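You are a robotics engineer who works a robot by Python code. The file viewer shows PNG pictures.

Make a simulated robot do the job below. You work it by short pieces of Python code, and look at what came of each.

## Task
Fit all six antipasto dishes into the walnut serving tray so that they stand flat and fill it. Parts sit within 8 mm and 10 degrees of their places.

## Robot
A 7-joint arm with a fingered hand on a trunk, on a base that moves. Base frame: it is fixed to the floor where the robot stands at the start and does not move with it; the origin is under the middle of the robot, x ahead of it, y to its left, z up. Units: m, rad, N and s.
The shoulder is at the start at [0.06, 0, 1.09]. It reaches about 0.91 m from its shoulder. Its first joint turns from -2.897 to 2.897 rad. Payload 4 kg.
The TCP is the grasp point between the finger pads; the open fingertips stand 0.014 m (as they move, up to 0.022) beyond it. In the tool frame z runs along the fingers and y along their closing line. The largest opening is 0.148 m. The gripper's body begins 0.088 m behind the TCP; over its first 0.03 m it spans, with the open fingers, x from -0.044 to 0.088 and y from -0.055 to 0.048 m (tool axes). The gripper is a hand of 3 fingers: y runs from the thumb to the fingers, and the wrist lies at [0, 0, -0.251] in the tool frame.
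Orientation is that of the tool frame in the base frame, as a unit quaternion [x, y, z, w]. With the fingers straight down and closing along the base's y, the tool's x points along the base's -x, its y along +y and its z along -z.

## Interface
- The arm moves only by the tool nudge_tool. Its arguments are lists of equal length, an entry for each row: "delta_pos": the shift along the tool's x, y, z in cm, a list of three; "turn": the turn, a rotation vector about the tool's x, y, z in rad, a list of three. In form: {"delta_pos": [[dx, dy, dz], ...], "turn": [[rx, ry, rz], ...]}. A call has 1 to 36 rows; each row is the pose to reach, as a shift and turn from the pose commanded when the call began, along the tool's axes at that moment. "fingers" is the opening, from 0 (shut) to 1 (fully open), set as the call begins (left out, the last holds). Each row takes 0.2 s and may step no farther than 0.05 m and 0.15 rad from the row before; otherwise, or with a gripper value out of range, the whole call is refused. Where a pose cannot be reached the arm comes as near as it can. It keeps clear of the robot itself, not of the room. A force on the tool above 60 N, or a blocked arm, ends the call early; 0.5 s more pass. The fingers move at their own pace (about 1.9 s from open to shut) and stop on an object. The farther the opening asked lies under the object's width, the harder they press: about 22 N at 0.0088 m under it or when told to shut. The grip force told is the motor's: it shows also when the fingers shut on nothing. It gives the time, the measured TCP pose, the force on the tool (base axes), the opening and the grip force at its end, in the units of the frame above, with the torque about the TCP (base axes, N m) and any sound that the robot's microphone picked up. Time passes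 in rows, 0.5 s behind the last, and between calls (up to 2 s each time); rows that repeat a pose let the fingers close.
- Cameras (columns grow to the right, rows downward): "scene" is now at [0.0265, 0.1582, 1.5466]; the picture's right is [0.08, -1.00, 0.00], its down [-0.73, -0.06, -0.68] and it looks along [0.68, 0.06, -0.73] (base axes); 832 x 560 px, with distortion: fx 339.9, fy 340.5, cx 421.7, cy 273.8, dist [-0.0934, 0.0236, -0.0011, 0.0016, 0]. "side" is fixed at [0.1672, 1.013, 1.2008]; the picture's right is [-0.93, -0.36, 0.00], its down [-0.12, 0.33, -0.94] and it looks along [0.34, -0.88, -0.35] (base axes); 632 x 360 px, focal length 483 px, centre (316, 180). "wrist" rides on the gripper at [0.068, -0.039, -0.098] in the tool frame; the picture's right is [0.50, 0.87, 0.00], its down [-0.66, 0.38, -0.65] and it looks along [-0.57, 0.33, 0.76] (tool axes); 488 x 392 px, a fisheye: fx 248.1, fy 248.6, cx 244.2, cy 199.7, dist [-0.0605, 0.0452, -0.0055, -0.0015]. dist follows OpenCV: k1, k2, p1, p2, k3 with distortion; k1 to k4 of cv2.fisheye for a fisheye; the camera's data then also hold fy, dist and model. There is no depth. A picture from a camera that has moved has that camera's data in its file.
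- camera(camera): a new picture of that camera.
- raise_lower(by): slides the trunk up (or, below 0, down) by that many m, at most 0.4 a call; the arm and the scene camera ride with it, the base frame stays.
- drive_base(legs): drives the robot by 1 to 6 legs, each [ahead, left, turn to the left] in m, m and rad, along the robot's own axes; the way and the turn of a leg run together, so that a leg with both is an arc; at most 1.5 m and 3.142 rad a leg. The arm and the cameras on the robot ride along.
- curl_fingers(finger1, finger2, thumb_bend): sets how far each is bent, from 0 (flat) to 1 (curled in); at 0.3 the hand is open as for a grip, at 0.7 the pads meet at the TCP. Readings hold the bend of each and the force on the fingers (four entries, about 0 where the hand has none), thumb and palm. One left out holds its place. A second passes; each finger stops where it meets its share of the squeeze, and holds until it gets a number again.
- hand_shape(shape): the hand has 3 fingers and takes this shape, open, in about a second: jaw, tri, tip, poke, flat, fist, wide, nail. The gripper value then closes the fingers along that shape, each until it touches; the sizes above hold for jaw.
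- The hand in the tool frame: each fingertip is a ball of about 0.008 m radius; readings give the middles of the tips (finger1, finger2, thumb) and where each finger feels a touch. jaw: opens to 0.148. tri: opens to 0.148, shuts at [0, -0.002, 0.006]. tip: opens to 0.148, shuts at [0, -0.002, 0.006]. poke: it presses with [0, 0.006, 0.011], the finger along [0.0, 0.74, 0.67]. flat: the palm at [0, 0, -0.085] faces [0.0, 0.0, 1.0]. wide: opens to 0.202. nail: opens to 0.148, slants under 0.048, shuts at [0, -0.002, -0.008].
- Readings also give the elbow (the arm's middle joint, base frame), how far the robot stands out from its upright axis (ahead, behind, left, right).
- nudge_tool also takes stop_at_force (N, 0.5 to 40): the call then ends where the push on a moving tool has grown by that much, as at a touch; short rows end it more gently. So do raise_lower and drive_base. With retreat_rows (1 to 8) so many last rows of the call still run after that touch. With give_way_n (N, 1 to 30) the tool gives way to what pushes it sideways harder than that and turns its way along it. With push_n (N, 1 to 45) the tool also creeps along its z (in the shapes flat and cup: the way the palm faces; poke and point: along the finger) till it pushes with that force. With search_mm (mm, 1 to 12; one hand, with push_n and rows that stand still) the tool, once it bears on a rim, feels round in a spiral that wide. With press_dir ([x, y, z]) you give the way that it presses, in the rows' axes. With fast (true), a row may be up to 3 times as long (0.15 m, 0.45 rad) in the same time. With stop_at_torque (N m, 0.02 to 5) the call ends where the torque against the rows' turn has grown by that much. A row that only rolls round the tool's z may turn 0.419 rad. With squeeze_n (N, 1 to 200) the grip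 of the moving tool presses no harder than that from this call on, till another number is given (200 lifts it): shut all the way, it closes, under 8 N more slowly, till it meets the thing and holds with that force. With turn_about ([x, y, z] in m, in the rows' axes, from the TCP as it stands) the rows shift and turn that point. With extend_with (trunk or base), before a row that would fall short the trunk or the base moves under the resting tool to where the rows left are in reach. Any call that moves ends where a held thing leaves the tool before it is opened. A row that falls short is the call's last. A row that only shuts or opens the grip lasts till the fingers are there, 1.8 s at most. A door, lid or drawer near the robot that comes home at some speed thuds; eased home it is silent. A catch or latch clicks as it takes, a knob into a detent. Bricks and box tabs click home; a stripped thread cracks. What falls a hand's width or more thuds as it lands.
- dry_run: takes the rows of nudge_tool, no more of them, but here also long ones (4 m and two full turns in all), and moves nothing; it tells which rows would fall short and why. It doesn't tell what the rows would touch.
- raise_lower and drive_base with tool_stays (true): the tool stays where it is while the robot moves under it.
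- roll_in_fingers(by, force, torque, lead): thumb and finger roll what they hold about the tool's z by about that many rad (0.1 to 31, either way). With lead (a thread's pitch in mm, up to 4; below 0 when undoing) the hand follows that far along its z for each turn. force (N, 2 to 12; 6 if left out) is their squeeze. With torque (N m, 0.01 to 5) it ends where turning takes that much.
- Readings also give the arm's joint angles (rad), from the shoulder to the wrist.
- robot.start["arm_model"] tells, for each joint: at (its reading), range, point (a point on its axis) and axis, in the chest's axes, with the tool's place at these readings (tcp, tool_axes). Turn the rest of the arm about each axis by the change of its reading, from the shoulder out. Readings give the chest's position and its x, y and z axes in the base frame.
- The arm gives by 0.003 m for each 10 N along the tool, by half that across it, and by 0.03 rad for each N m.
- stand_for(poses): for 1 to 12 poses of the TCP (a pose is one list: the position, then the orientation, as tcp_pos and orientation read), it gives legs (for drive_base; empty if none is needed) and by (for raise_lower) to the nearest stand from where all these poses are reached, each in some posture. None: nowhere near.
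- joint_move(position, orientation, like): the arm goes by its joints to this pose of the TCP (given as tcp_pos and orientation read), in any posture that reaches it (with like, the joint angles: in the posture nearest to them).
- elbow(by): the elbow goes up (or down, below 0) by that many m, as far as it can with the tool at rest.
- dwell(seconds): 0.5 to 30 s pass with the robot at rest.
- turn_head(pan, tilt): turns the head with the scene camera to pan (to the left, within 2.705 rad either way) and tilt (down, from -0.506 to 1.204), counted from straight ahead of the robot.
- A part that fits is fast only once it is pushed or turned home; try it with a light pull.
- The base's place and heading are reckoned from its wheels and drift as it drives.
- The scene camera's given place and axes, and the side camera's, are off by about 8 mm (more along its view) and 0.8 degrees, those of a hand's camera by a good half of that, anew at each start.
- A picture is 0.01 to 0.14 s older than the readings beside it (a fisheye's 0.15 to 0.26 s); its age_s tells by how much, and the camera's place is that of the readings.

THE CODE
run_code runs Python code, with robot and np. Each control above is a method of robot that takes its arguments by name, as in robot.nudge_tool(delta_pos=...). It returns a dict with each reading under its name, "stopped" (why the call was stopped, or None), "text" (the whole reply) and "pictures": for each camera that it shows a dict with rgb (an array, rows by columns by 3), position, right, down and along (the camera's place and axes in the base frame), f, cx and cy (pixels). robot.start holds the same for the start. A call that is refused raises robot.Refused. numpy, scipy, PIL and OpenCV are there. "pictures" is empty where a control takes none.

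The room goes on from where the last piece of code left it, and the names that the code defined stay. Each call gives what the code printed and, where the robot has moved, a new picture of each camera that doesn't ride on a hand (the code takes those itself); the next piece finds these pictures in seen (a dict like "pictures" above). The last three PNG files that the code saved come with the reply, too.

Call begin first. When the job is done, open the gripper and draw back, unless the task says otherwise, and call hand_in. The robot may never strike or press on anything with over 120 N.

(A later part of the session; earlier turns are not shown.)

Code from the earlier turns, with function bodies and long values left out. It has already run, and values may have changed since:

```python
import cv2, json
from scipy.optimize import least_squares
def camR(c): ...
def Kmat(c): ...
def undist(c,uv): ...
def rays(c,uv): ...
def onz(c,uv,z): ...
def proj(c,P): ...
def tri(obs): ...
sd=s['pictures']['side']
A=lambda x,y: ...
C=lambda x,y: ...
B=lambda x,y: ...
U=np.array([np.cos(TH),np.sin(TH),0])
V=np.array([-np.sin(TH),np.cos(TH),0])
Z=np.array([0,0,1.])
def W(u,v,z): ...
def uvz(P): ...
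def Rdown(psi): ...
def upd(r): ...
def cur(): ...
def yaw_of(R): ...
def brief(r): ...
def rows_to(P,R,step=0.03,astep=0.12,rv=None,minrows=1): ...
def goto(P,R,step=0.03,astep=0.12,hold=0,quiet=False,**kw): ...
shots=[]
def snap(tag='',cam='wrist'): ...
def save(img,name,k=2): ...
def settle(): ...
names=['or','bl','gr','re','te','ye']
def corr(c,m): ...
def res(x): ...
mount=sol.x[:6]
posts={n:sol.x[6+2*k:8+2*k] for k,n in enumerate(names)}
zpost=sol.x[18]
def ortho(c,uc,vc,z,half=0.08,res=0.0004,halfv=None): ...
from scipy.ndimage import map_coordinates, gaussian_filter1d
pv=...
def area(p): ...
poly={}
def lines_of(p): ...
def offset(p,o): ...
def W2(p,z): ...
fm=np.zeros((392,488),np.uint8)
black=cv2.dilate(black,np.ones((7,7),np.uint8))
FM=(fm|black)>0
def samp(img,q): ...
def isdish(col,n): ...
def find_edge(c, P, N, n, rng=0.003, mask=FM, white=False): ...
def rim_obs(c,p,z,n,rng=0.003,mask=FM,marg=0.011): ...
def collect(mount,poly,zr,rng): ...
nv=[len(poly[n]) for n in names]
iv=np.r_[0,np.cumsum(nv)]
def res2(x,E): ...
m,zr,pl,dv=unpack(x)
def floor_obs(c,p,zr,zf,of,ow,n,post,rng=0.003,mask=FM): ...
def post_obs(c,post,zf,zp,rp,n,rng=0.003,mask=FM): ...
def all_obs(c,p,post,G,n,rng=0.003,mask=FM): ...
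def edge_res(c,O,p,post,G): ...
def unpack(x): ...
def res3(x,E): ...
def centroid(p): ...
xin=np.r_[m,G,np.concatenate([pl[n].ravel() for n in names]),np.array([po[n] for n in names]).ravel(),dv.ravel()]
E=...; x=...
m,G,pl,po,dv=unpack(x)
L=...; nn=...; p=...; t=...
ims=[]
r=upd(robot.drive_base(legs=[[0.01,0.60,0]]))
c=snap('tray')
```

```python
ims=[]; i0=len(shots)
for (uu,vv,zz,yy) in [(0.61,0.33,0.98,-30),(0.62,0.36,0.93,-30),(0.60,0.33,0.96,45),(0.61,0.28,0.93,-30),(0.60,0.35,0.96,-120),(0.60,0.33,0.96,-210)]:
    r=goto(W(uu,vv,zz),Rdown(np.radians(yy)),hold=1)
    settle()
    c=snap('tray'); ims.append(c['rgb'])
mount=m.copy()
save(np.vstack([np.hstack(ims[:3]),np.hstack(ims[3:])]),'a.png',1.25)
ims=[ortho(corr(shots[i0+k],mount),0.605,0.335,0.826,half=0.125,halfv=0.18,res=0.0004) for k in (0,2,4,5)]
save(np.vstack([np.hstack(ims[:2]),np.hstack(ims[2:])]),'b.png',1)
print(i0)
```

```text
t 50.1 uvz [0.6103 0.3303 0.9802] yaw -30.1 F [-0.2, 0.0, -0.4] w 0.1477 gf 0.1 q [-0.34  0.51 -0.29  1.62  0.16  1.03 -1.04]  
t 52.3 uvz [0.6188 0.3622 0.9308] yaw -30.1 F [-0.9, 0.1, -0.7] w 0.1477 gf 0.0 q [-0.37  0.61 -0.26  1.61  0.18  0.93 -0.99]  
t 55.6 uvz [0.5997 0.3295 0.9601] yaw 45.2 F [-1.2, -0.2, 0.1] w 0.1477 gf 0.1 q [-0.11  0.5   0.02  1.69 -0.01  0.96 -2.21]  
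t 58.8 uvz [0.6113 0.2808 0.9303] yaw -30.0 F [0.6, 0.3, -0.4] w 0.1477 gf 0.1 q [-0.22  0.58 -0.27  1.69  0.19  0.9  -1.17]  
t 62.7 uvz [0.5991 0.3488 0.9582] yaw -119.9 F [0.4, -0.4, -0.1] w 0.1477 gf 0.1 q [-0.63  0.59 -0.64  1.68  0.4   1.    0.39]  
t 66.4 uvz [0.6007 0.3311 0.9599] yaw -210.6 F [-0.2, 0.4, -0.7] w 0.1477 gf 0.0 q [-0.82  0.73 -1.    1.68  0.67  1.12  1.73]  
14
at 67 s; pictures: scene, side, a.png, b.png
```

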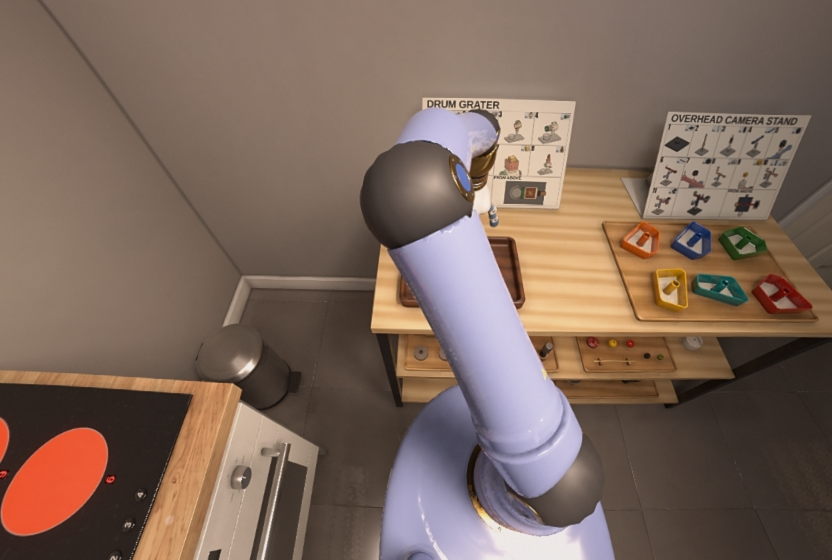

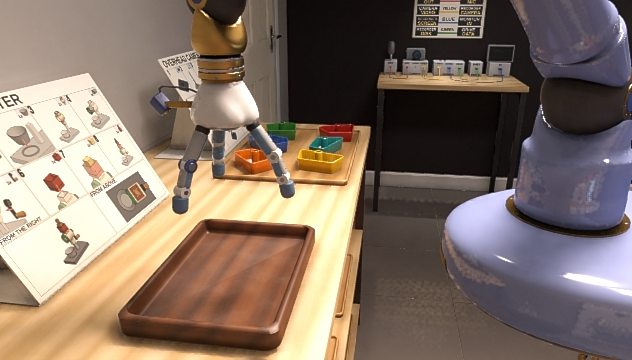

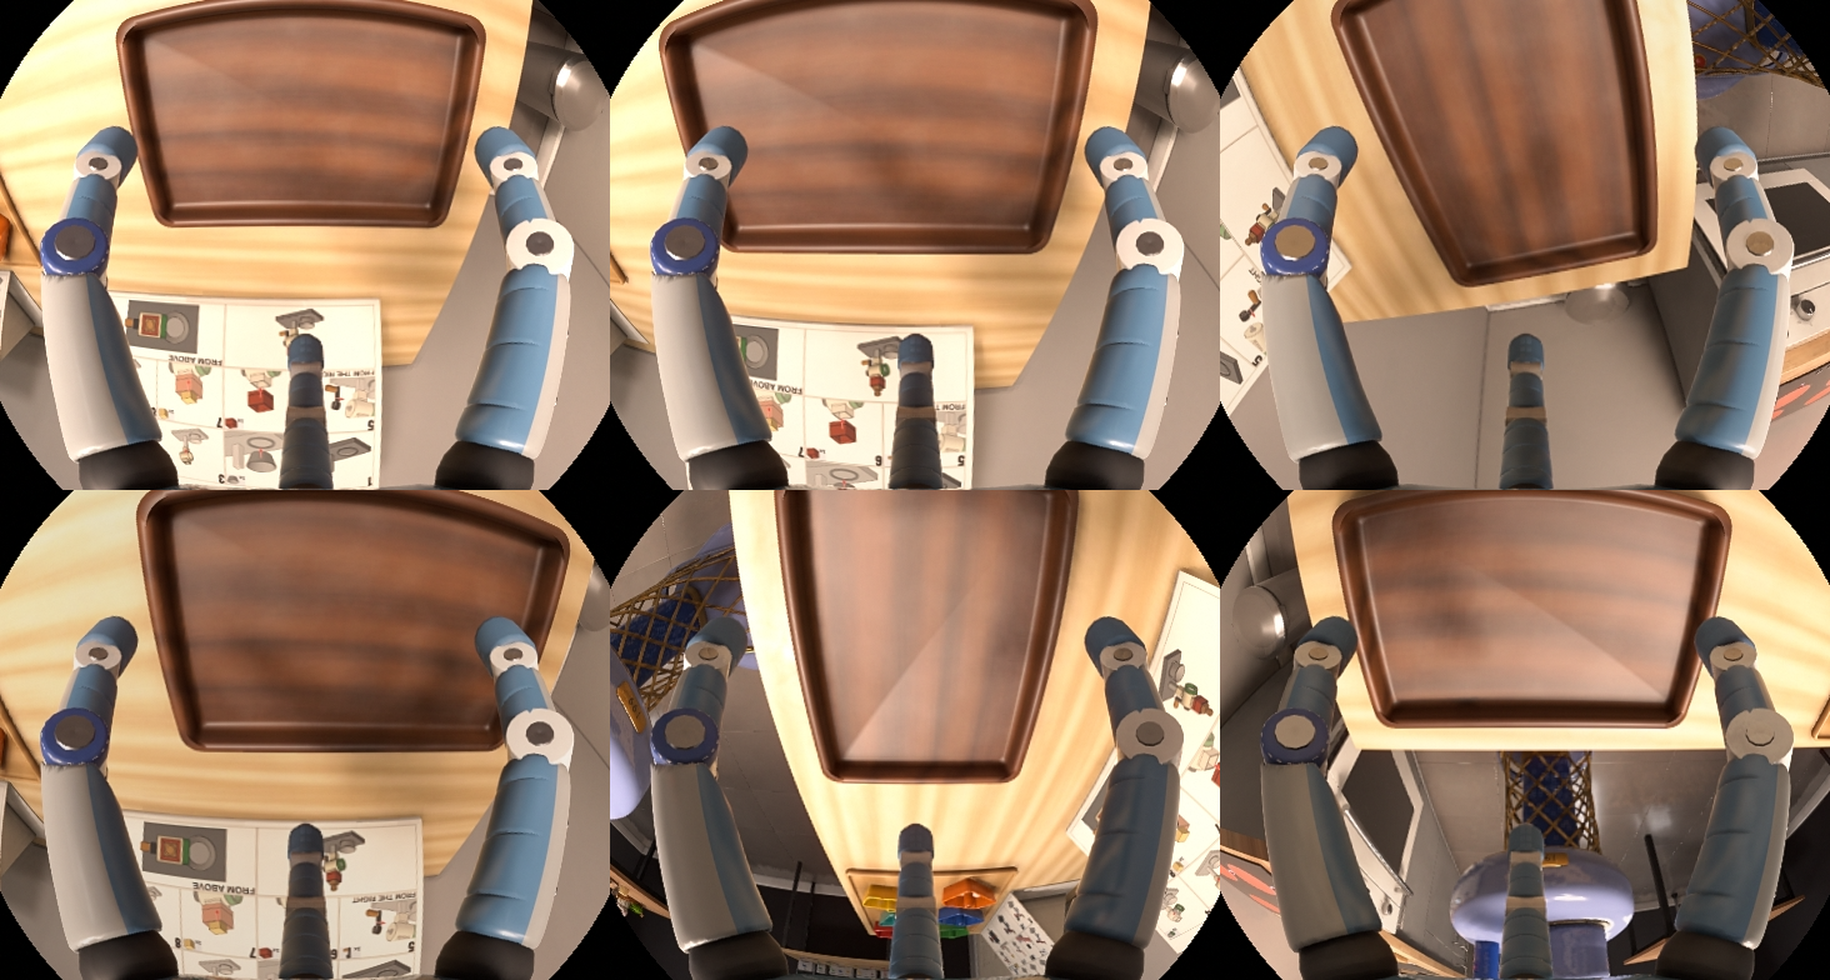

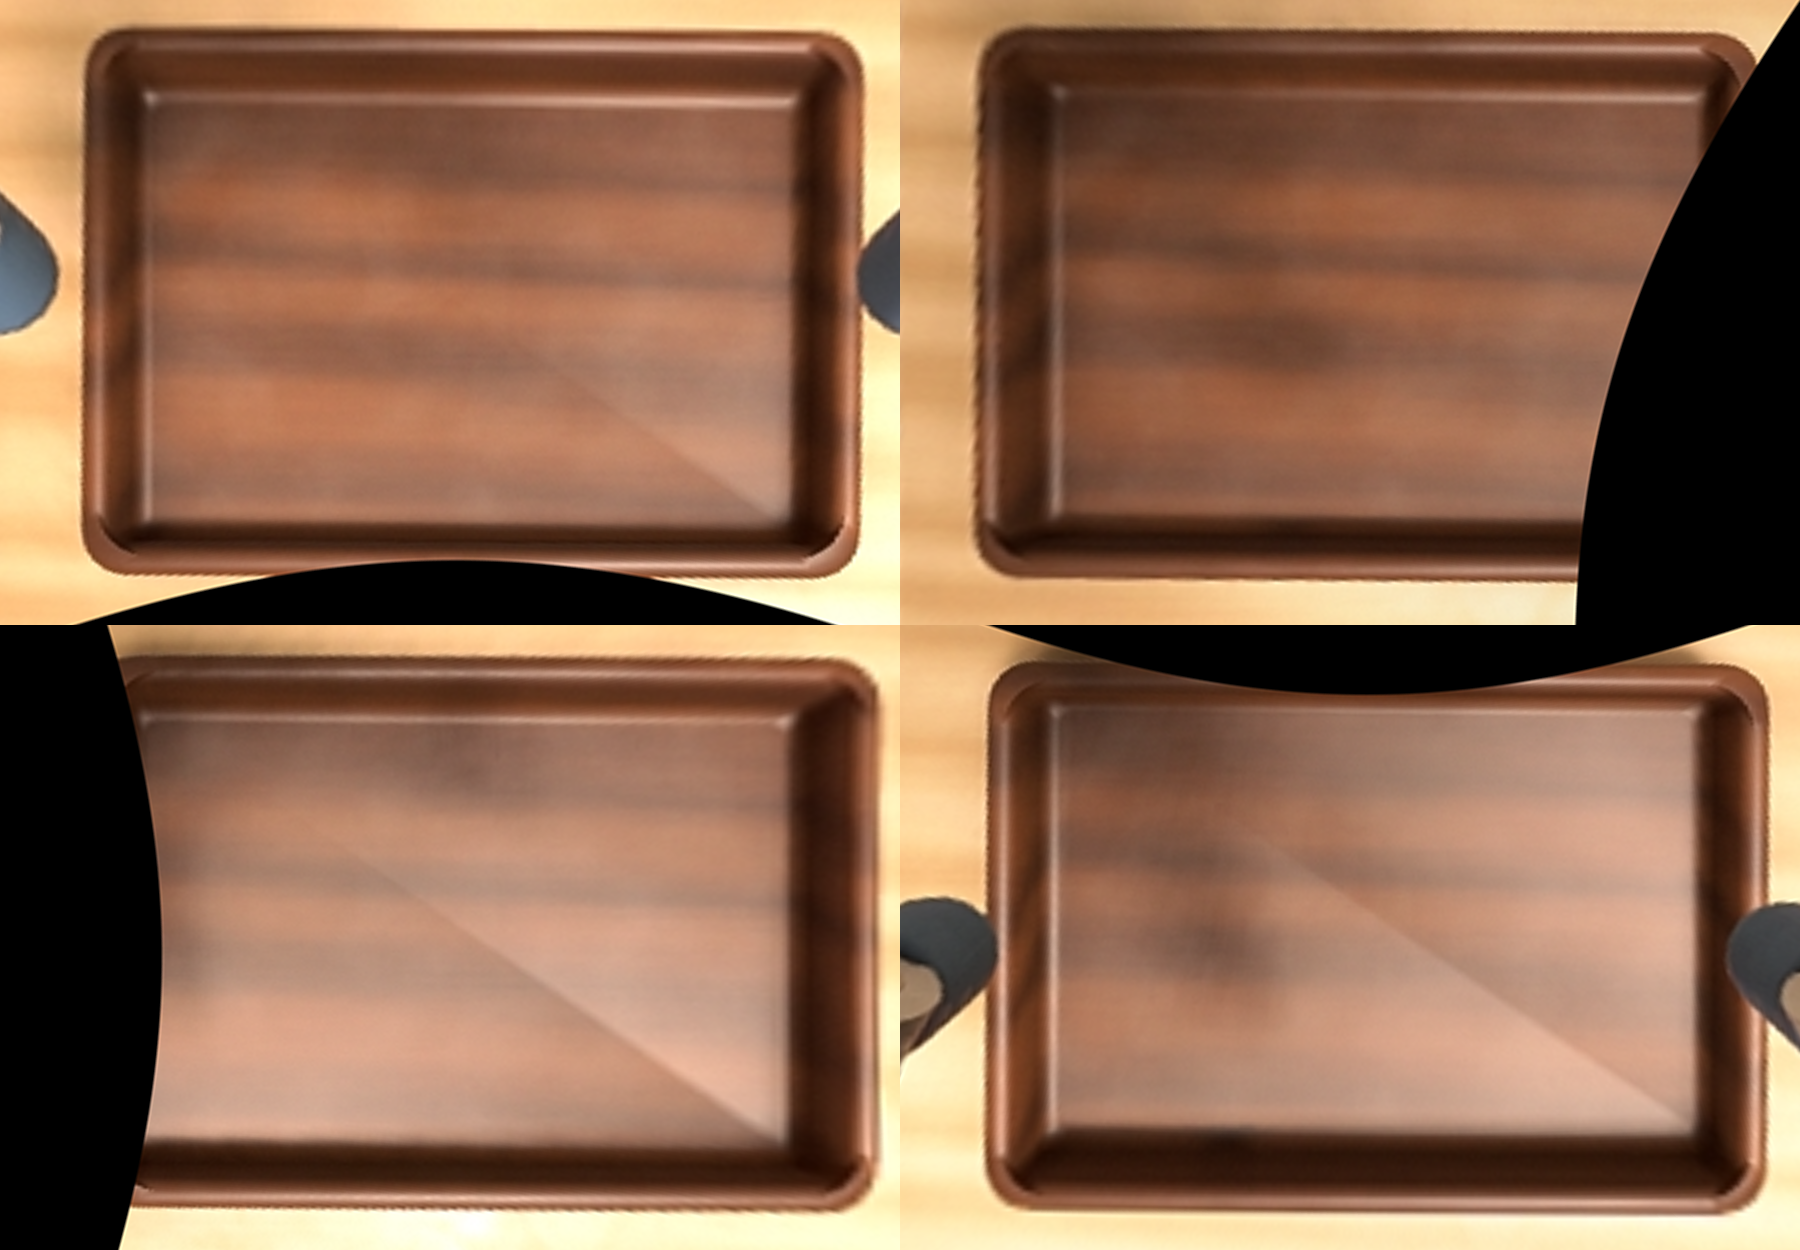

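```python
_isdish=isdish
def isdish(col,n):
    if n=='tray':
        col=np.asarray(col,np.float32).reshape(-1,1,3)/255
        h,s_,v_=cv2.cvtColor(col,cv2.COLOR_RGB2HSV)[:,0].T
        return ((h<24)|(h>350))&(v_<0.78)&(s_>0.3)
    return _isdish(col,n)
def rot2(a): return np.array([[np.cos(a),-np.sin(a)],[np.sin(a),np.cos(a)]])
def rect(T,a,b): return np.array([[-a,-b],[a,-b],[a,b],[-a,b]])/2@rot2(T[2]).T+T[:2]
def tray_obs(c,T,TG,rng=0.005,mask=FM):
    a,b,z,rr=TG; p=rect(T,a,b); t,nn,L=lines_of(p); cp=uvz(c['position']); o=[]
    for e in range(4):
        dc=(cp[:2]-p[e])@nn[e]
        if dc>0.0: continue
        al=np.arctan2(-dc,cp[2]-z)
        sarr=np.arange(0.025,L[e]-0.025,0.004)
        P=W2(p[e]+sarr[:,None]*t[e]+nn[e]*rr*(np.cos(al)-1),z+rr*np.sin(al)); N=np.tile(W2(nn[e],0),(len(P),1))
        o+=[(e,q) for k,q in find_edge(c,P,N,'tray',rng,mask)]
    if len(o)<3: return None
    q=np.array([a[1] for a in o]); nrm=undist(c,q); d=np.c_[nrm,np.ones(len(q))]; d/=np.linalg.norm(d,axis=1,keepdims=True)
    return np.array([a[0] for a in o]),q,d
def tray_res(c,O,T,TG):
    a,b,z,rr=TG; p=rect(T,a,b); t,nn,L=lines_of(p); cp=uvz(c['position']); e,q,dc=O
    d=uvz(dc@camR(c)); s_=(z-cp[2])/d[:,2]; P=cp[:2]+d[:,:2]*s_[:,None]
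    al=np.arctan2(np.sum(d[:,:2]*nn[e],1),-d[:,2])
    r=(np.sum((P-p[e])*nn[e],1)+rr)*np.cos(al)-rr
    return r/(s_/c['f'])
ids=list(range(13,20))
def res4(x,E):
    dv=x[7:].reshape(-1,6)
    return np.r_[np.concatenate([tray_res(corr(corr(shots[i],mount),dv[k]),E[i],x[:3],x[3:7]) for k,i in enumerate(ids)]),(x[6]-0.005)/0.002,(dv[:,:3]/0.0002).ravel(),(dv[:,3:]/0.0007).ravel()]
xt=np.r_[0.608,0.326,0,0.218,0.311,0.82,0.005,np.zeros(42)]
for it in range(3):
    ET={i:tray_obs(corr(shots[i],mount),xt[:3],xt[3:7]) for i in ids}
    sol=least_squares(res4,xt,args=(ET,),loss='soft_l1',f_scale=0.5,x_scale=0.001); xt=sol.x
    print(len(sol.fun),np.median(np.abs(sol.fun)),xt[:7])
print(xt[7:].reshape(-1,6)*1000)
T=xt[:3].copy(); TG=xt[3:7].copy()
# floor height and size: profiles across the walls
import matplotlib; matplotlib.use('Agg'); import matplotlib.pyplot as plt
fig,ax=plt.subplots(2,4,figsize=(20,10))
p=rect(T,*TG[:2]); t,nn,L=lines_of(p)
for row,z in enumerate([TG[2]+0.003,0.804]):
  for e in range(4):
    for k,i in enumerate(ids):
        c=corr(corr(shots[i],mount),xt[7:].reshape(-1,6)[k])
        ss=np.arange(-0.035,0.006,0.00025); sa=np.linspace(0.04,L[e]-0.04,40)
        P=W2(p[e]+sa[:,None,None]*t[e]+ss[None,:,None]*nn[e],z)
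        q=proj(c,P.reshape(-1,3)).reshape(40,-1,2); ok=(samp((~FM).astype(np.float32),q)>0.99).all(1)
        if ok.sum()<5: continue
        ax[row,e].plot(ss*1000,samp(c['rgb'],q)[ok].mean((0,2)),label='%d %.0f'%(i,1000*(uvz(c['position'])[:2]-p[e])@nn[e]))
    ax[row,e].legend(); ax[row,e].grid(); ax[row,e].set_title('edge %d z %.3f'%(e,z))
plt.tight_layout(); plt.savefig('a.png',dpi=80); plt.close()
```

```text
520 0.1462599966372901 [ 0.6088  0.3262 -0.0061  0.2215  0.3172  0.8191  0.0055]
657 0.14048877107451688 [ 0.6075  0.3259 -0.0069  0.2163  0.3083  0.8315 -0.0073]
940 0.14955282150469928 [ 0.6073  0.3261 -0.0066  0.2151  0.3054  0.8308  0.0032]
[[ 1.1272 -0.0724  0.7653  0.1503  0.3346  0.0253]
 [-0.0889  0.4459 -0.1871 -0.4005 -0.3774 -0.0224]
 [ 1.415  -0.6296 -0.0703  1.3576  0.4457  0.1033]
 [-0.0095  0.0234 -0.0285 -0.0021  0.0757 -0.231 ]
 [-0.472  -0.1762  0.0296  0.2504 -0.3535 -0.0738]
 [ 0.4576  0.1824  1.4435 -5.1514  0.1741  0.2116]
 [-1.1738  0.0336 -0.0755  0.0551 -0.7463 -0.2123]]
Traceback (most recent call last):
  File "code13", line 41, in <module>
    import matplotlib; matplotlib.use('Agg'); import matplotlib.pyplot as plt
    ^^^^^^^^^^^^^^^^^
ModuleNotFoundError: No module named 'matplotlib'
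at 67 s; pictures: none, as the robot has not moved
```

```python
def rob(r,s=0.5): return np.sign(r)*s*np.sqrt(2*(np.sqrt(1+(r/s)**2)-1))
def res4(x,E):
    dv=x[7:].reshape(-1,6)
    return np.r_[0.5*rob(np.concatenate([tray_res(corr(corr(shots[i],mount),dv[k]),E[i],x[:3],x[3:7]) for k,i in enumerate(ids)])),(x[6]-0.004)/0.0002,(dv[:,:3]/0.0005).ravel(),(dv[:,3:]/0.002).ravel()]
xt=np.r_[0.6075,0.326,-0.006,0.218,0.311,0.825,0.004,np.zeros(42)]
for it in range(3):
    ET={i:tray_obs(corr(corr(shots[i],mount),xt[7:].reshape(-1,6)[k]),xt[:3],xt[3:7]) for k,i in enumerate(ids)}
    sol=least_squares(res4,xt,args=(ET,),x_scale=0.001); xt=sol.x
    print(len(sol.fun),np.median(np.abs(sol.fun)),xt[:7],[np.bincount(ET[i][0],minlength=4) for i in ids])
print(np.sqrt(np.diag(np.linalg.inv(sol.jac.T@sol.jac)))[:7])
print(xt[7:].reshape(-1,6)*1000)
T=xt[:3].copy(); TG=xt[3:7].copy()
p=rect(T,*TG[:2]); t,nn,L=lines_of(p)
rowsim=[]
for row,z in enumerate([TG[2]+0.002,0.806]):
  cols=[]
  for e in range(4):
    strips=[]
    for k,i in enumerate(ids):
        c=corr(corr(shots[i],mount),xt[7:].reshape(-1,6)[k])
        ss=np.arange(-0.035,0.005,0.0001); sa=np.linspace(0.04,L[e]-0.04,40)
        P=W2(p[e]+sa[:,None,None]*t[e]+ss[None,:,None]*nn[e],z)
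        q=proj(c,P.reshape(-1,3)).reshape(40,-1,2); ok=(samp((~FM).astype(np.float32),q)>0.99).all(1)
        st=np.zeros((50,len(ss),3),np.uint8)
        if ok.sum()>=5: st[:]=np.clip(samp(c['rgb'],q)[ok].mean(0)*1.5,0,255)
        cv2.putText(st,'%d %.0f'%(i,1000*(uvz(c['position'])[:2]-p[e])@nn[e]),(2,14),0,0.45,(255,255,255),1)
        st[-6:,::50]=255
        strips.append(st)
    cols.append(np.vstack(strips)); cols.append(np.zeros((350,10,3),np.uint8))
  rowsim.append(np.hstack(cols)); rowsim.append(np.zeros((20,rowsim[0].shape[1],3),np.uint8))
save(np.vstack(rowsim),'a.png',1)
save(sd['rgb'][205:360,105:330],'b.png',6)
```

```text
932 0.09668705772506395 [ 0.6072  0.3257 -0.0067  0.2161  0.3064  0.8296  0.004 ] [array([42, 65, 15,  0]), array([29, 66, 41, 10]), array([ 4, 37, 37,  4]), array([ 0, 66, 42, 53]), array([42, 54, 18, 14]), array([26, 66,  0, 45]), array([17,  2, 28, 66])]
1017 0.08345505302316807 [ 0.6071  0.3253 -0.0065  0.2141  0.3039  0.8317  0.004 ] [array([42, 64, 15,  0]), array([29, 65, 41,  9]), array([14, 65, 40,  3]), array([ 0, 65, 42, 53]), array([42, 65, 19, 15]), array([39, 65,  0, 63]), array([22,  3, 29, 65])]
1005 0.08308165802519173 [ 0.6071  0.3253 -0.0065  0.214   0.3039  0.8318  0.004 ] [array([42, 61, 15,  0]), array([30, 64, 41,  9]), array([15, 64, 40,  3]), array([ 0, 64, 42, 52]), array([42, 64, 19, 15]), array([30, 64,  0, 64]), array([26,  3, 29, 64])]
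[0.0004 0.0004 0.0017 0.0011 0.0014 0.001  0.0002]
[[ 0.3548 -0.0132  0.2344 -0.3149  1.339   0.3696]
 [-0.306   0.3011 -0.146  -1.1601 -1.4807 -0.581 ]
 [ 0.2701 -0.3109 -0.0977  1.344   1.0189  0.4377]
 [ 0.011  -0.0008 -0.1001  0.308   0.1671 -0.3236]
 [-0.4762  0.0577 -0.1478 -0.0412 -1.5866 -0.6551]
 [ 0.2192 -0.2933  0.3449  0.7646  0.6557  0.5366]
 [-0.2221  0.2472 -0.1055 -0.7487 -1.0312 -0.5636]]
at 67 s; pictures: a.png, b.png
```

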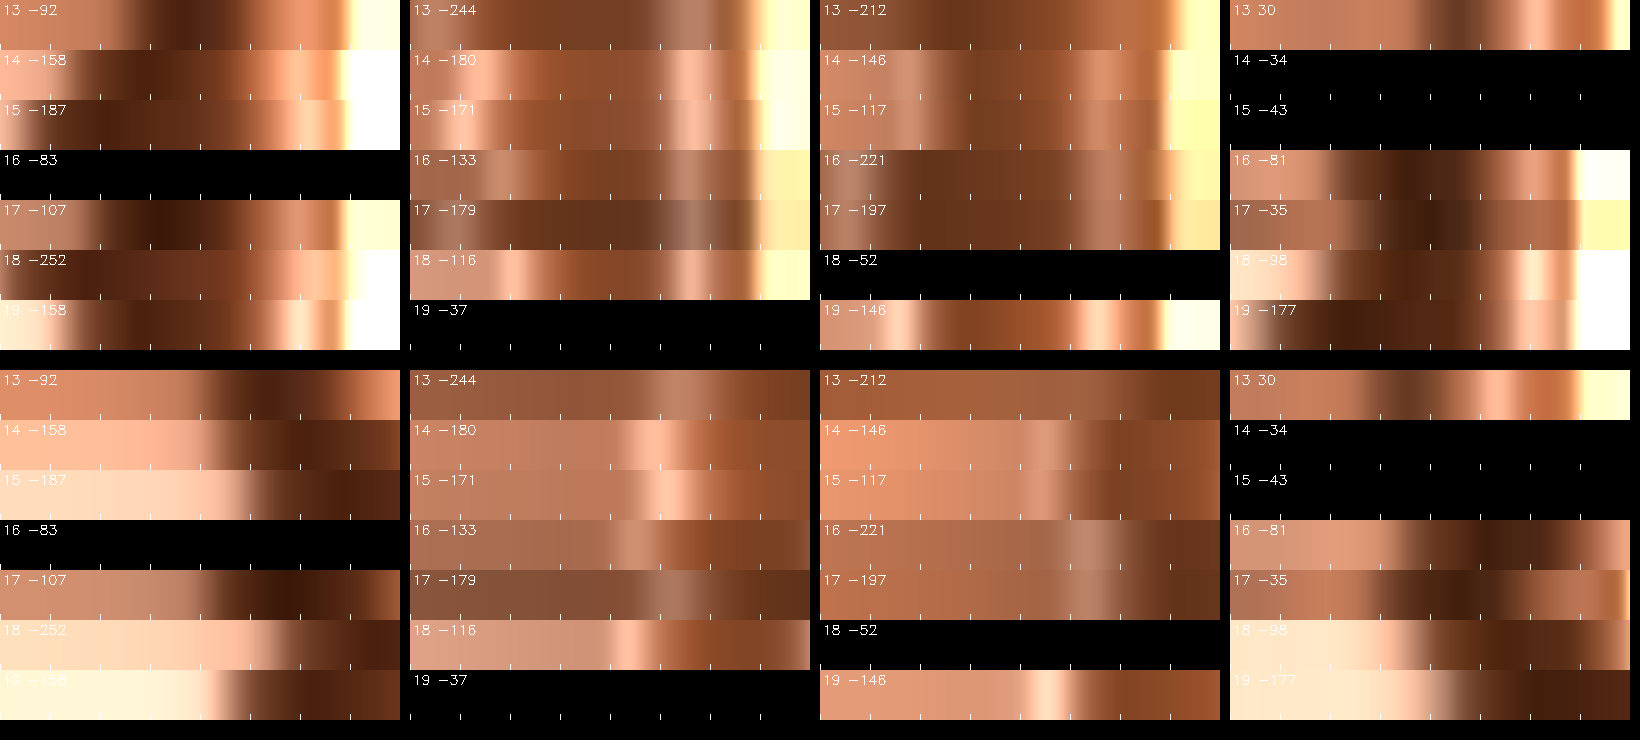

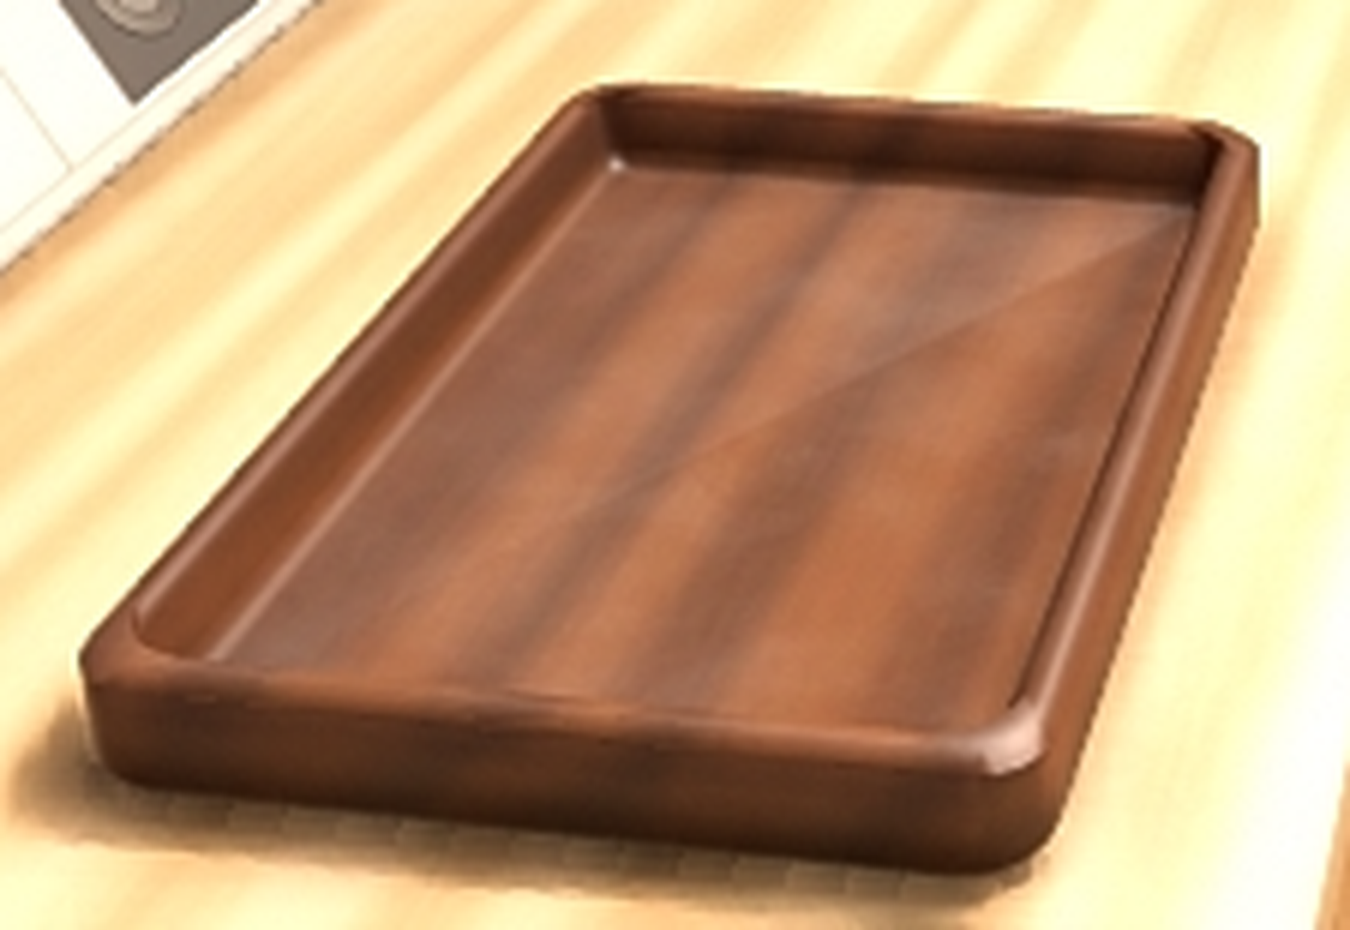

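```python
def find_edge(c,P,N,n,rng=0.003,mask=FM,white=False):
    ss=np.linspace(-rng,rng,31)
    Q=P[:,None,:]+ss[None,:,None]*N[:,None,:]
    q=proj(c,Q.reshape(-1,3)).reshape(len(P),31,2)
    col=samp(c['rgb'],q)
    qi=np.round(q).astype(int); H,Wd=c['rgb'].shape[:2]
    inb=(qi[...,0]>=0)&(qi[...,0]<Wd)&(qi[...,1]>=0)&(qi[...,1]<H)
    bad=~inb
    if mask is not None: bad|=mask[np.clip(qi[...,1],0,H-1),np.clip(qi[...,0],0,Wd-1)]
    out=[]
    for k in range(len(P)):
        if bad[k].any(): continue
        if np.linalg.norm(q[k,0]-q[k,-1])<3.5: continue
        a=col[k,3:11].mean(0); b=col[k,-5:].mean(0)
        if n=='ye' and not white:
            hh=(col[k,:,1]-col[k,:,2])/np.maximum(col[k,:,0]-col[k,:,2],5)*60
            if not(hh[3:11].mean()>36 and hh[-5:].mean()<33 and hh[3:11].mean()-hh[-5:].mean()>8): continue
            f=-hh
        else:
            if not isdish(a,n)[0] or isdish(b,n)[0]: continue
            if white and (b.max()-b.min())/b.max()>0.4: continue
            d=b-a
            if np.linalg.norm(d)<25: continue
            f=col[k]@d/(d@d)
        g=gaussian_filter1d(f,1.5,order=1,mode='nearest')
        j=np.argmax(g[3:-3])+3
        if g[j]<g[j-1] or g[j]<g[j+1]: continue
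        den=g[j-1]-2*g[j]+g[j+1]
        jj=j+(0.5*(g[j-1]-g[j+1])/den if den<0 else 0)
        out.append((k,np.array([np.interp(jj,np.arange(31),q[k,:,0]),np.interp(jj,np.arange(31),q[k,:,1])])))
    return out
def res3(x,E):
    m,G,pl,po,dv=unpack(x)
    cs={i:corr(corr(shots[i],m),dv[i]) for i in range(13)}
    out=[edge_res(cs[i],O,pl[n],po[n],G)*np.where((O[2]==1)&(n in('ye','or')),0.2,1) for (i,n),O in E.items()]
    return np.r_[0.5*rob(np.concatenate(out),0.4),m[:3]/0.003,m[3:]/0.008,(dv[:,:3]/0.0005).ravel(),(dv[:,3:]/0.002).ravel(),(x[12:12+2*iv[-1]+12]-xin[12:12+2*iv[-1]+12])/0.01]
pl['ye']=offset(pl['ye'],np.array([0.001,0,0,0.001]))
xin=np.r_[m,G,np.concatenate([pl[n].ravel() for n in names]),np.array([po[n] for n in names]).ravel(),dv.ravel()]
x=xin.copy()
for it,rng in enumerate([0.0035,0.003,0.003]):
    m,G,pl,po,dv=unpack(x); E={}
    for i in range(13):
        c=corr(corr(shots[i],m),dv[i])
        for n in names:
            O=all_obs(c,pl[n],po[n],G,n,rng)
            if O is not None: E[i,n]=O
    sol=least_squares(res3,x,args=(E,),x_scale=0.001,max_nfev=10); x=sol.x
    print(len(sol.fun),np.median(np.abs(sol.fun)),x[:12], np.bincount(np.concatenate([O[2] for O in E.values()])+1))
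m,G,pl,po,dv=unpack(x); print(dv*1000)
for n in names:
    p=pl[n]; t,nn,L=lines_of(p)
    ang=180-np.degrees(np.arccos(np.sum(t*np.roll(t,1,0),1)))
    print(n,'L',np.round(L*1000,1),'ang',np.round(ang,1),'area',round(area(p)*1e4,1),'post',po[n],po[n]-centroid(p),'wall dist',np.round(np.sum((p-po[n])*nn,1)*1000,1))
ims=[]
for i,n in zip(range(1,7),['te','ye','or','bl','gr','re']):
    im=ortho(corr(corr(shots[i],m),dv[i]),*po[n],G[0],res=0.00032).copy()
    q=(250-(pl[n]-po[n])[:,::-1]/0.00032)
    cv2.polylines(im,[np.round(q*16).astype(np.int32)],True,(255,255,255),1,cv2.LINE_AA,4)
    ims.append(im)
save(np.vstack([np.hstack(ims[:3]),np.hstack(ims[3:])]),'a.png',1)
shape={n:pl[n]-po[n] for n in names}
def solve_layout(A,Bn):
    # A: pentagon next to teal on the short side, Bn: next to yellow. walls: 0:-u 1:+v 2:+u 3:-v
    inner=[('te',1,A,2),('te',2,'re',2),('re',3,A,1),('re',4,'gr',3),('gr',4,A,0),('re',0,Bn,0),('gr',2,Bn,1),('gr',1,'ye',3),('ye',2,Bn,2)]
    bnd=[('te',3,(-1,0)),('te',0,(0,1)),('re',1,(-1,0)),(Bn,4,(-1,0)),(Bn,3,(0,-1)),('ye',1,(0,-1)),('ye',0,(1,0)),('gr',0,(1,0)),(A,4,(1,0)),(A,3,(0,1))]
    best=None
    for flip in (1,-1):
        x0=[]
        for n in names:
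            b=[q for q in bnd if q[0]==n][0]; nn=lines_of(shape[n])[1][b[1]]; w=np.array(b[2])*[1,flip]
            x0+=[0,0,np.arctan2(w[1],w[0])-np.arctan2(nn[1],nn[0])]
        def rr(x):
            P={n:shape[n]@rot2(x[3*k+2]).T+x[3*k:3*k+2] for k,n in enumerate(names)}; o=[]
            for a,i,b,j in inner:
                for (a_,i_,b_,j_) in ((a,i,b,j),(b,j,a,i)):
                    nn=lines_of(P[a_])[1][i_]
                    for k in (0,1): o.append(((P[b_][(j_+k)%len(P[b_])]-P[a_][i_])@nn-x[20])*0.7)
            for a,i,w in bnd:
                w=np.array(w)*[1,flip]
                for k in (0,1): o.append(P[a][(i+k)%len(P[a])]@w-np.abs(w)@x[18:20]/2)
            return np.array(o)*1000
        so=least_squares(rr,np.r_[x0,0.187,0.275,0.003])
        if best is None or so.cost<best.cost: best=so
    return best
for A,Bn in (('or','bl'),('bl','or')):
    so=solve_layout(A,Bn); print(A,Bn,'rms',np.sqrt(np.mean(so.fun**2)),'a,b,g',so.x[18:], np.sqrt(np.diag(np.linalg.inv(so.jac.T@so.jac)))[18:]*0.5)
    if A=='or': lay=so
print(np.round(lay.fun,1))
```

```text
8458 0.11795541907805826 [ 0.0002  0.0022  0.0019  0.002   0.0009 -0.0023  0.8446  0.8174  0.0082  0.0028  0.8562  0.0099] [3662 2359 1390  277  246  372]
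7899 0.11567667873187566 [ 0.0002  0.0021  0.0018  0.0018  0.0008 -0.0023  0.8446  0.8174  0.0082  0.0028  0.8563  0.0099] [3331 2323 1249  252  244  348]
7912 0.11357675838737932 [ 0.0002  0.0021  0.0018  0.0017  0.0008 -0.0023  0.8447  0.8174  0.0082  0.0028  0.8563  0.0099] [3365 2310 1238  253  244  350]
[[ 0.4775 -0.2105  0.2369  1.0744  2.7796 -0.0675]
 [-0.0642  0.4868 -0.2972 -0.8343 -0.0924  0.503 ]
 [ 0.1813 -0.1185  0.943  -0.4209  2.6868 -0.492 ]
 [ 0.1892  0.1207 -0.1289 -0.2935 -0.1726  0.8711]
 [ 0.0528 -0.4713 -0.4858  2.2632  0.6927 -0.7251]
 [-0.2271  0.1006  0.0315 -0.246  -1.2483 -0.4217]
 [-0.269   0.1875 -0.1361 -0.7719 -0.737  -0.3869]
 [-0.4824 -0.1803  0.0813  0.5229 -1.425  -0.8006]
 [-0.2522 -0.1908 -0.2546  0.2398 -1.1697  0.2093]
 [ 0.0184  0.1755 -0.2425 -0.5271 -0.4334 -0.3105]
 [ 0.2163 -0.27    0.0845  1.1336  0.4782  0.5356]
 [-0.0334 -0.0162  0.2235 -0.2809 -1.2007  0.3015]
 [ 0.1965  0.4456 -0.0048 -1.7531 -0.1058  0.6398]]
or L [ 74.8  33.6  80.8  53.  116.2] ang [ 80.3 124.4 129.9 115.5  90. ] area 80.7 post [ 0.7085 -0.1836] [-0.002   0.0001] wall dist [49.4 50.7 39.  59.5 38.1]
bl L [ 74.4  40.6  86.   55.2 123.8] ang [ 83.  122.2 130.  114.5  90.2] area 90.8 post [ 0.7115 -0.3378] [-0.0009 -0.0002] wall dist [55.4 53.4 41.2 63.3 39.1]
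gr L [88.4 95.5 40.5 66.8 79.1] ang [102.2  83.2 121.8 123.8 109. ] area 90.8 post [ 0.7067 -0.4879] [ 0.0002 -0.0001] wall dist [50.2 44.4 57.1 51.4 47.5]
re L [ 74.7 101.3 100.   29.8  67. ] ang [114.   96.9  75.2 128.6 125.3] area 89.5 post [ 0.5302 -0.4906] [0.0007 0.0008] wall dist [48.4 47.5 44.2 58.2 49.7]
te L [131.6  81.3 100.7  47.5] ang [ 90.5  64.7 100.3 104.4] area 71.5 post [ 0.5515 -0.3348] [0.0007 0.0002] wall dist [30.2 50.5 32.7 61.8]
ye L [ 66.3 130.9  86.   95.6] ang [ 96.6  90.3  64.9 108.1] area 82.5 post [ 0.5494 -0.1997] [-0.0004  0.0014] wall dist [57.8 35.6 51.3 37.5]
or bl rms 0.30252199120696666 a,b,g [ 0.1844  0.2708 -0.001 ] [0.0011 0.0023 0.0011]
bl or rms 1.4143337261437863 a,b,g [ 0.185   0.2721 -0.0004] [0.0011 0.0023 0.0011]
[-0.2  0.3  0.3 -0.2  0.1 -0.2 -0.2  0.1  0.3  0.1  0.1  0.3  0.1 -0.1 -0.1  0.1  0.7 -0.8 -0.8  0.7  0.1  0.1  0.1  0.1 -0.3 -0.2 -0.2 -0.3 -0.2
  0.2  0.2 -0.2  0.  -0.1 -0.1  0.   0.1 -0.3  0.  -0.  -0.3 -0.2  0.3  0.4  0.1 -0.1 -0.3  0.3  0.1  0.  -0.1  0.7  0.  -0.8  0.2 -0.2]
at 67 s; pictures: a.png
```

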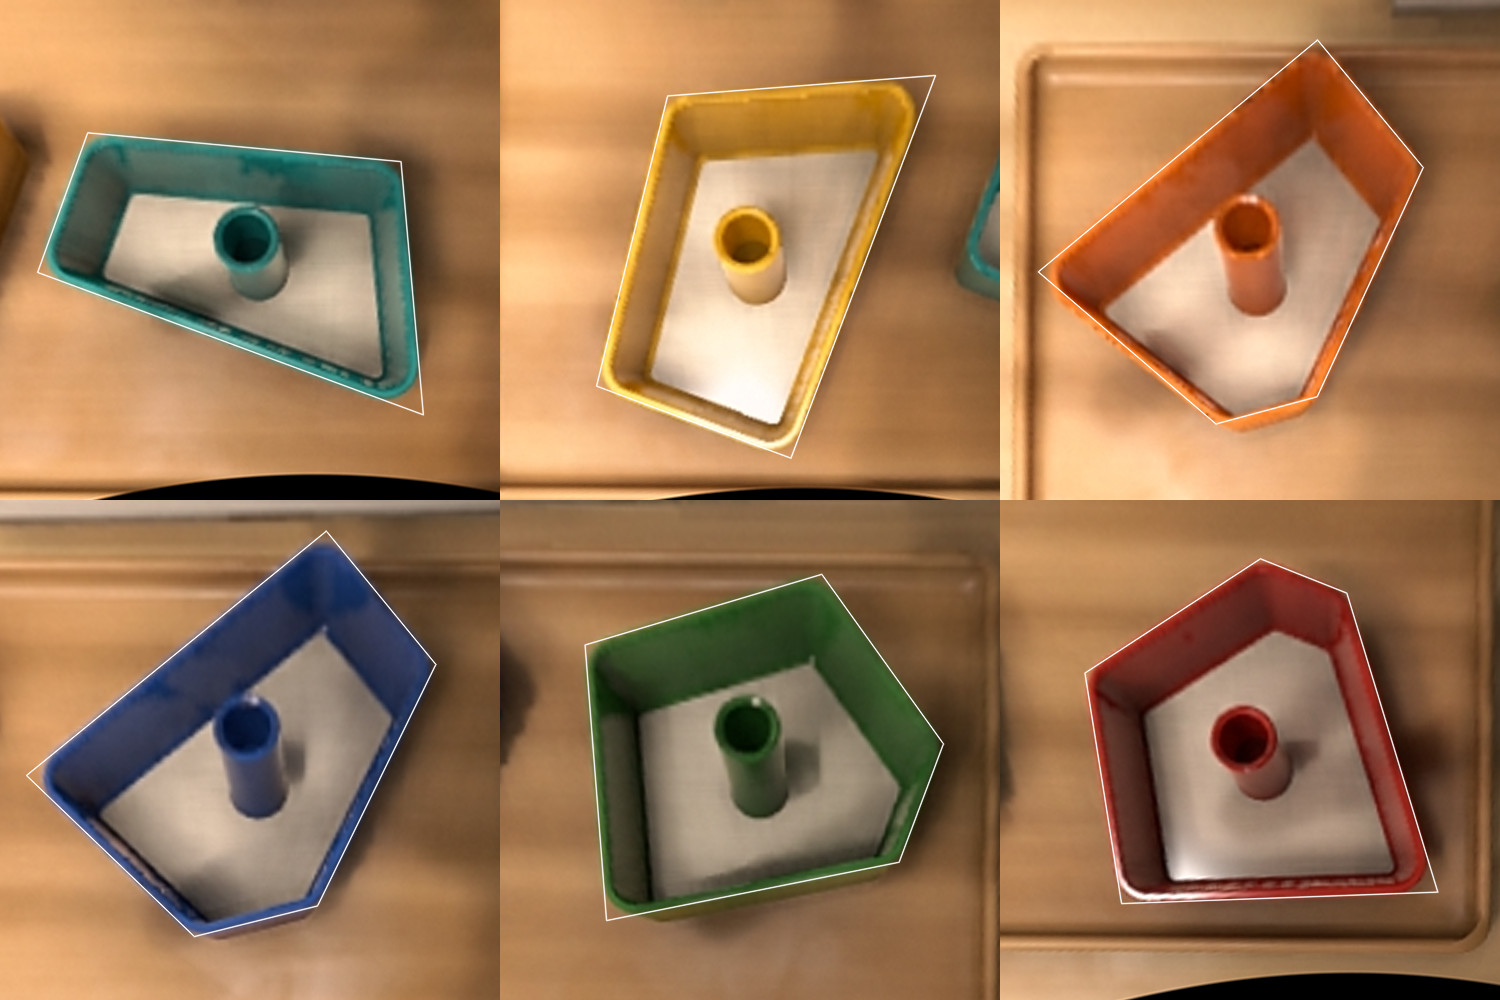

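```python
mount=m.copy()
# orange again, from the outside in
pl['or']=offset(pl['or'],np.array([0.001,0.0025,0,0,0]))
for it in range(3):
    Eo={}
    for i in range(13):
        c=corr(corr(shots[i],m),dv[i]); O=all_obs(c,pl['or'],po['or'],G,'or',0.0025)
        if O is not None: Eo[i]=(c,O)
    p0=pl['or'].copy()
    so=least_squares(lambda y:np.r_[rob(np.concatenate([edge_res(c,O,y.reshape(-1,2),po['or'],G)*np.where(O[2]==1,0.1,1) for c,O in Eo.values()]),0.4),(y-p0.ravel())/0.003],p0.ravel(),x_scale=0.001)
    pl['or']=so.x.reshape(-1,2)
p=pl['or']; t,nn,L=lines_of(p); print(np.round(L*1000,1),np.round(180-np.degrees(np.arccos(np.sum(t*np.roll(t,1,0),1))),1),po['or']-centroid(p),np.round(np.sum((p-po['or'])*nn,1)*1000,1))
shape={n:pl[n]-po[n] for n in names}
so=solve_layout('or','bl'); print(np.sqrt(np.mean(so.fun**2)),so.x[18:])
inner=[('te',1,'or',2),('te',2,'re',2),('re',3,'or',1),('re',4,'gr',3),('gr',4,'or',0),('re',0,'bl',0),('gr',2,'bl',1),('gr',1,'ye',3),('ye',2,'bl',2)]
bnd=[('te',3,(-1,0)),('te',0,(0,1)),('re',1,(-1,0)),('bl',4,(-1,0)),('bl',3,(0,-1)),('ye',1,(0,-1)),('ye',0,(1,0)),('gr',0,(1,0)),('or',4,(1,0)),('or',3,(0,1))]
flip=np.sign(so.x[3*names.index('te')+1]); print('flip',flip)
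def layout(g,x0):
    def rr(x):
        P={n:shape[n]@rot2(x[3*k+2]).T+x[3*k:3*k+2] for k,n in enumerate(names)}; o=[]
        for a,i,b,j in inner:
            for (a_,i_,b_,j_) in ((a,i,b,j),(b,j,a,i)):
                nn=lines_of(P[a_])[1][i_]
                for k in (0,1): o.append(((P[b_][(j_+k)%len(P[b_])]-P[a_][i_])@nn-g)*0.7)
        for a,i,w in bnd:
            w=np.array(w)*[1,flip]
            for k in (0,1): o.append(P[a][(i+k)%len(P[a])]@w-np.abs(w)@x[18:20]/2)
        return np.array(o)*1000
    return least_squares(rr,x0[:20])
l2=layout(0.0025,so.x); print(l2.x[18:],np.round(l2.fun,1))
LAY={n:l2.x[3*k:3*k+3].copy() for k,n in enumerate(names)}
for n in names: print(n,LAY[n][:2],'turn',np.round((np.degrees(LAY[n][2])+180)%360-180,1))
COL={'or':(240,120,30),'bl':(60,80,200),'gr':(50,140,50),'re':(190,30,30),'te':(20,150,150),'ye':(240,200,40)}
im=np.full((660,920,3),255,np.uint8)
def topx(p): return np.round((np.array([460,330])-p[:,::-1]/0.00035)*16).astype(np.int32)
cv2.polylines(im,[topx(rect(np.zeros(3),*TG[:2])),topx(rect(np.zeros(3),TG[0]-0.024,TG[1]-0.024))],True,(90,40,20),1,cv2.LINE_AA,4)
for n in names: cv2.fillPoly(im,[topx(shape[n]@rot2(LAY[n][2]).T+LAY[n][:2])],COL[n],cv2.LINE_AA,4)
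save(im,'a.png',1)
r=goto(W(0.58,0.33,0.98),Rdown(np.radians(-120)))
r=goto(W(0.58,0.33,0.98),Rdown(np.radians(-30)))
r=upd(robot.hand_shape(shape='tri')); print(r['fingertips'])
ims=[]
for f in (0.4,0.25,0.135):
    r=upd(robot.nudge_tool(delta_pos=[[0,0,0]]*3,turn=[[0,0,0]]*3,fingers=f)); print(f,r['grip_width'],r['fingertips'],r['bend'])
    settle(); ims.append(snap('fing')['rgb'])
save(np.hstack(ims),'b.png',1.25)
save(snap('s','side')['rgb'][0:240,150:390],'c.png',4)
```

```text
[ 76.9  30.4  84.1  52.9 116.2] [ 80.1 126.2 128.2 115.3  90.2] [-0.0015  0.0001] [49.4 53.  39.1 59.5 38.1]
0.27846184387499645 [0.187  0.2754 0.0013]
flip -1.0
[0.1881 0.2778] [-0.2  0.4  0.4 -0.2  0.1 -0.2 -0.2  0.1  0.4 -0.3 -0.4  0.4 -0.  -0.2 -0.2 -0.   0.7 -0.6 -0.6  0.7 -0.1  0.   0.  -0.1  0.1  0.2  0.2  0.1 -0.3
  0.2  0.2 -0.3 -0.1 -0.2 -0.2 -0.1  0.1 -0.4  0.1  0.   0.1  0.2 -0.   0.  -0.1 -0.3 -0.1  0.5  0.2  0.2 -0.4  0.4  0.2 -0.5  0.2 -0.3]
or [ 0.0558 -0.0794] turn -39.3
bl [-0.055   0.0755] turn 140.8
gr [0.0438 0.0195] turn -95.0
re [-0.0467 -0.0306] turn -2.1
te [-0.0322 -0.1088] turn 110.3
ye [0.0365 0.1034] turn -159.6
t 70.1 uvz [0.5794 0.3293 0.9814] yaw -119.7 F [-0.2, 0.4, -0.6] w 0.1477 gf 0.1 q [-0.65  0.5  -0.68  1.75  0.36  1.02  0.37]  
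t 73.3 uvz [0.5798 0.3308 0.9796] yaw -30.1 F [0.7, 0.3, 0.1] w 0.1477 gf 0.1 q [-0.39  0.44 -0.33  1.75  0.16  0.98 -1.03]  
[[0.071, 0.0414, 0.0061], [-0.0708, 0.0406, 0.0062], [-0.0003, -0.0823, 0.0059]]
0.4 0.0578 [[0.0328, 0.0189, 0.0056], [-0.0313, 0.0195, 0.0056], [-0.0002, -0.0373, 0.0057]] [0.54, 0.54, 0.54]
0.25 0.0368 [[0.0232, 0.0135, 0.0065], [-0.0236, 0.0131, 0.0062], [-0.0006, -0.0254, 0.0056]] [0.6, 0.6, 0.6]
0.135 0.0201 [[0.015, 0.0087, 0.0064], [-0.0151, 0.0097, 0.0059], [-0.0003, -0.0182, 0.0052]] [0.65, 0.65, 0.64]
at 81 s; pictures: scene, side, a.png, b.png, c.png
```

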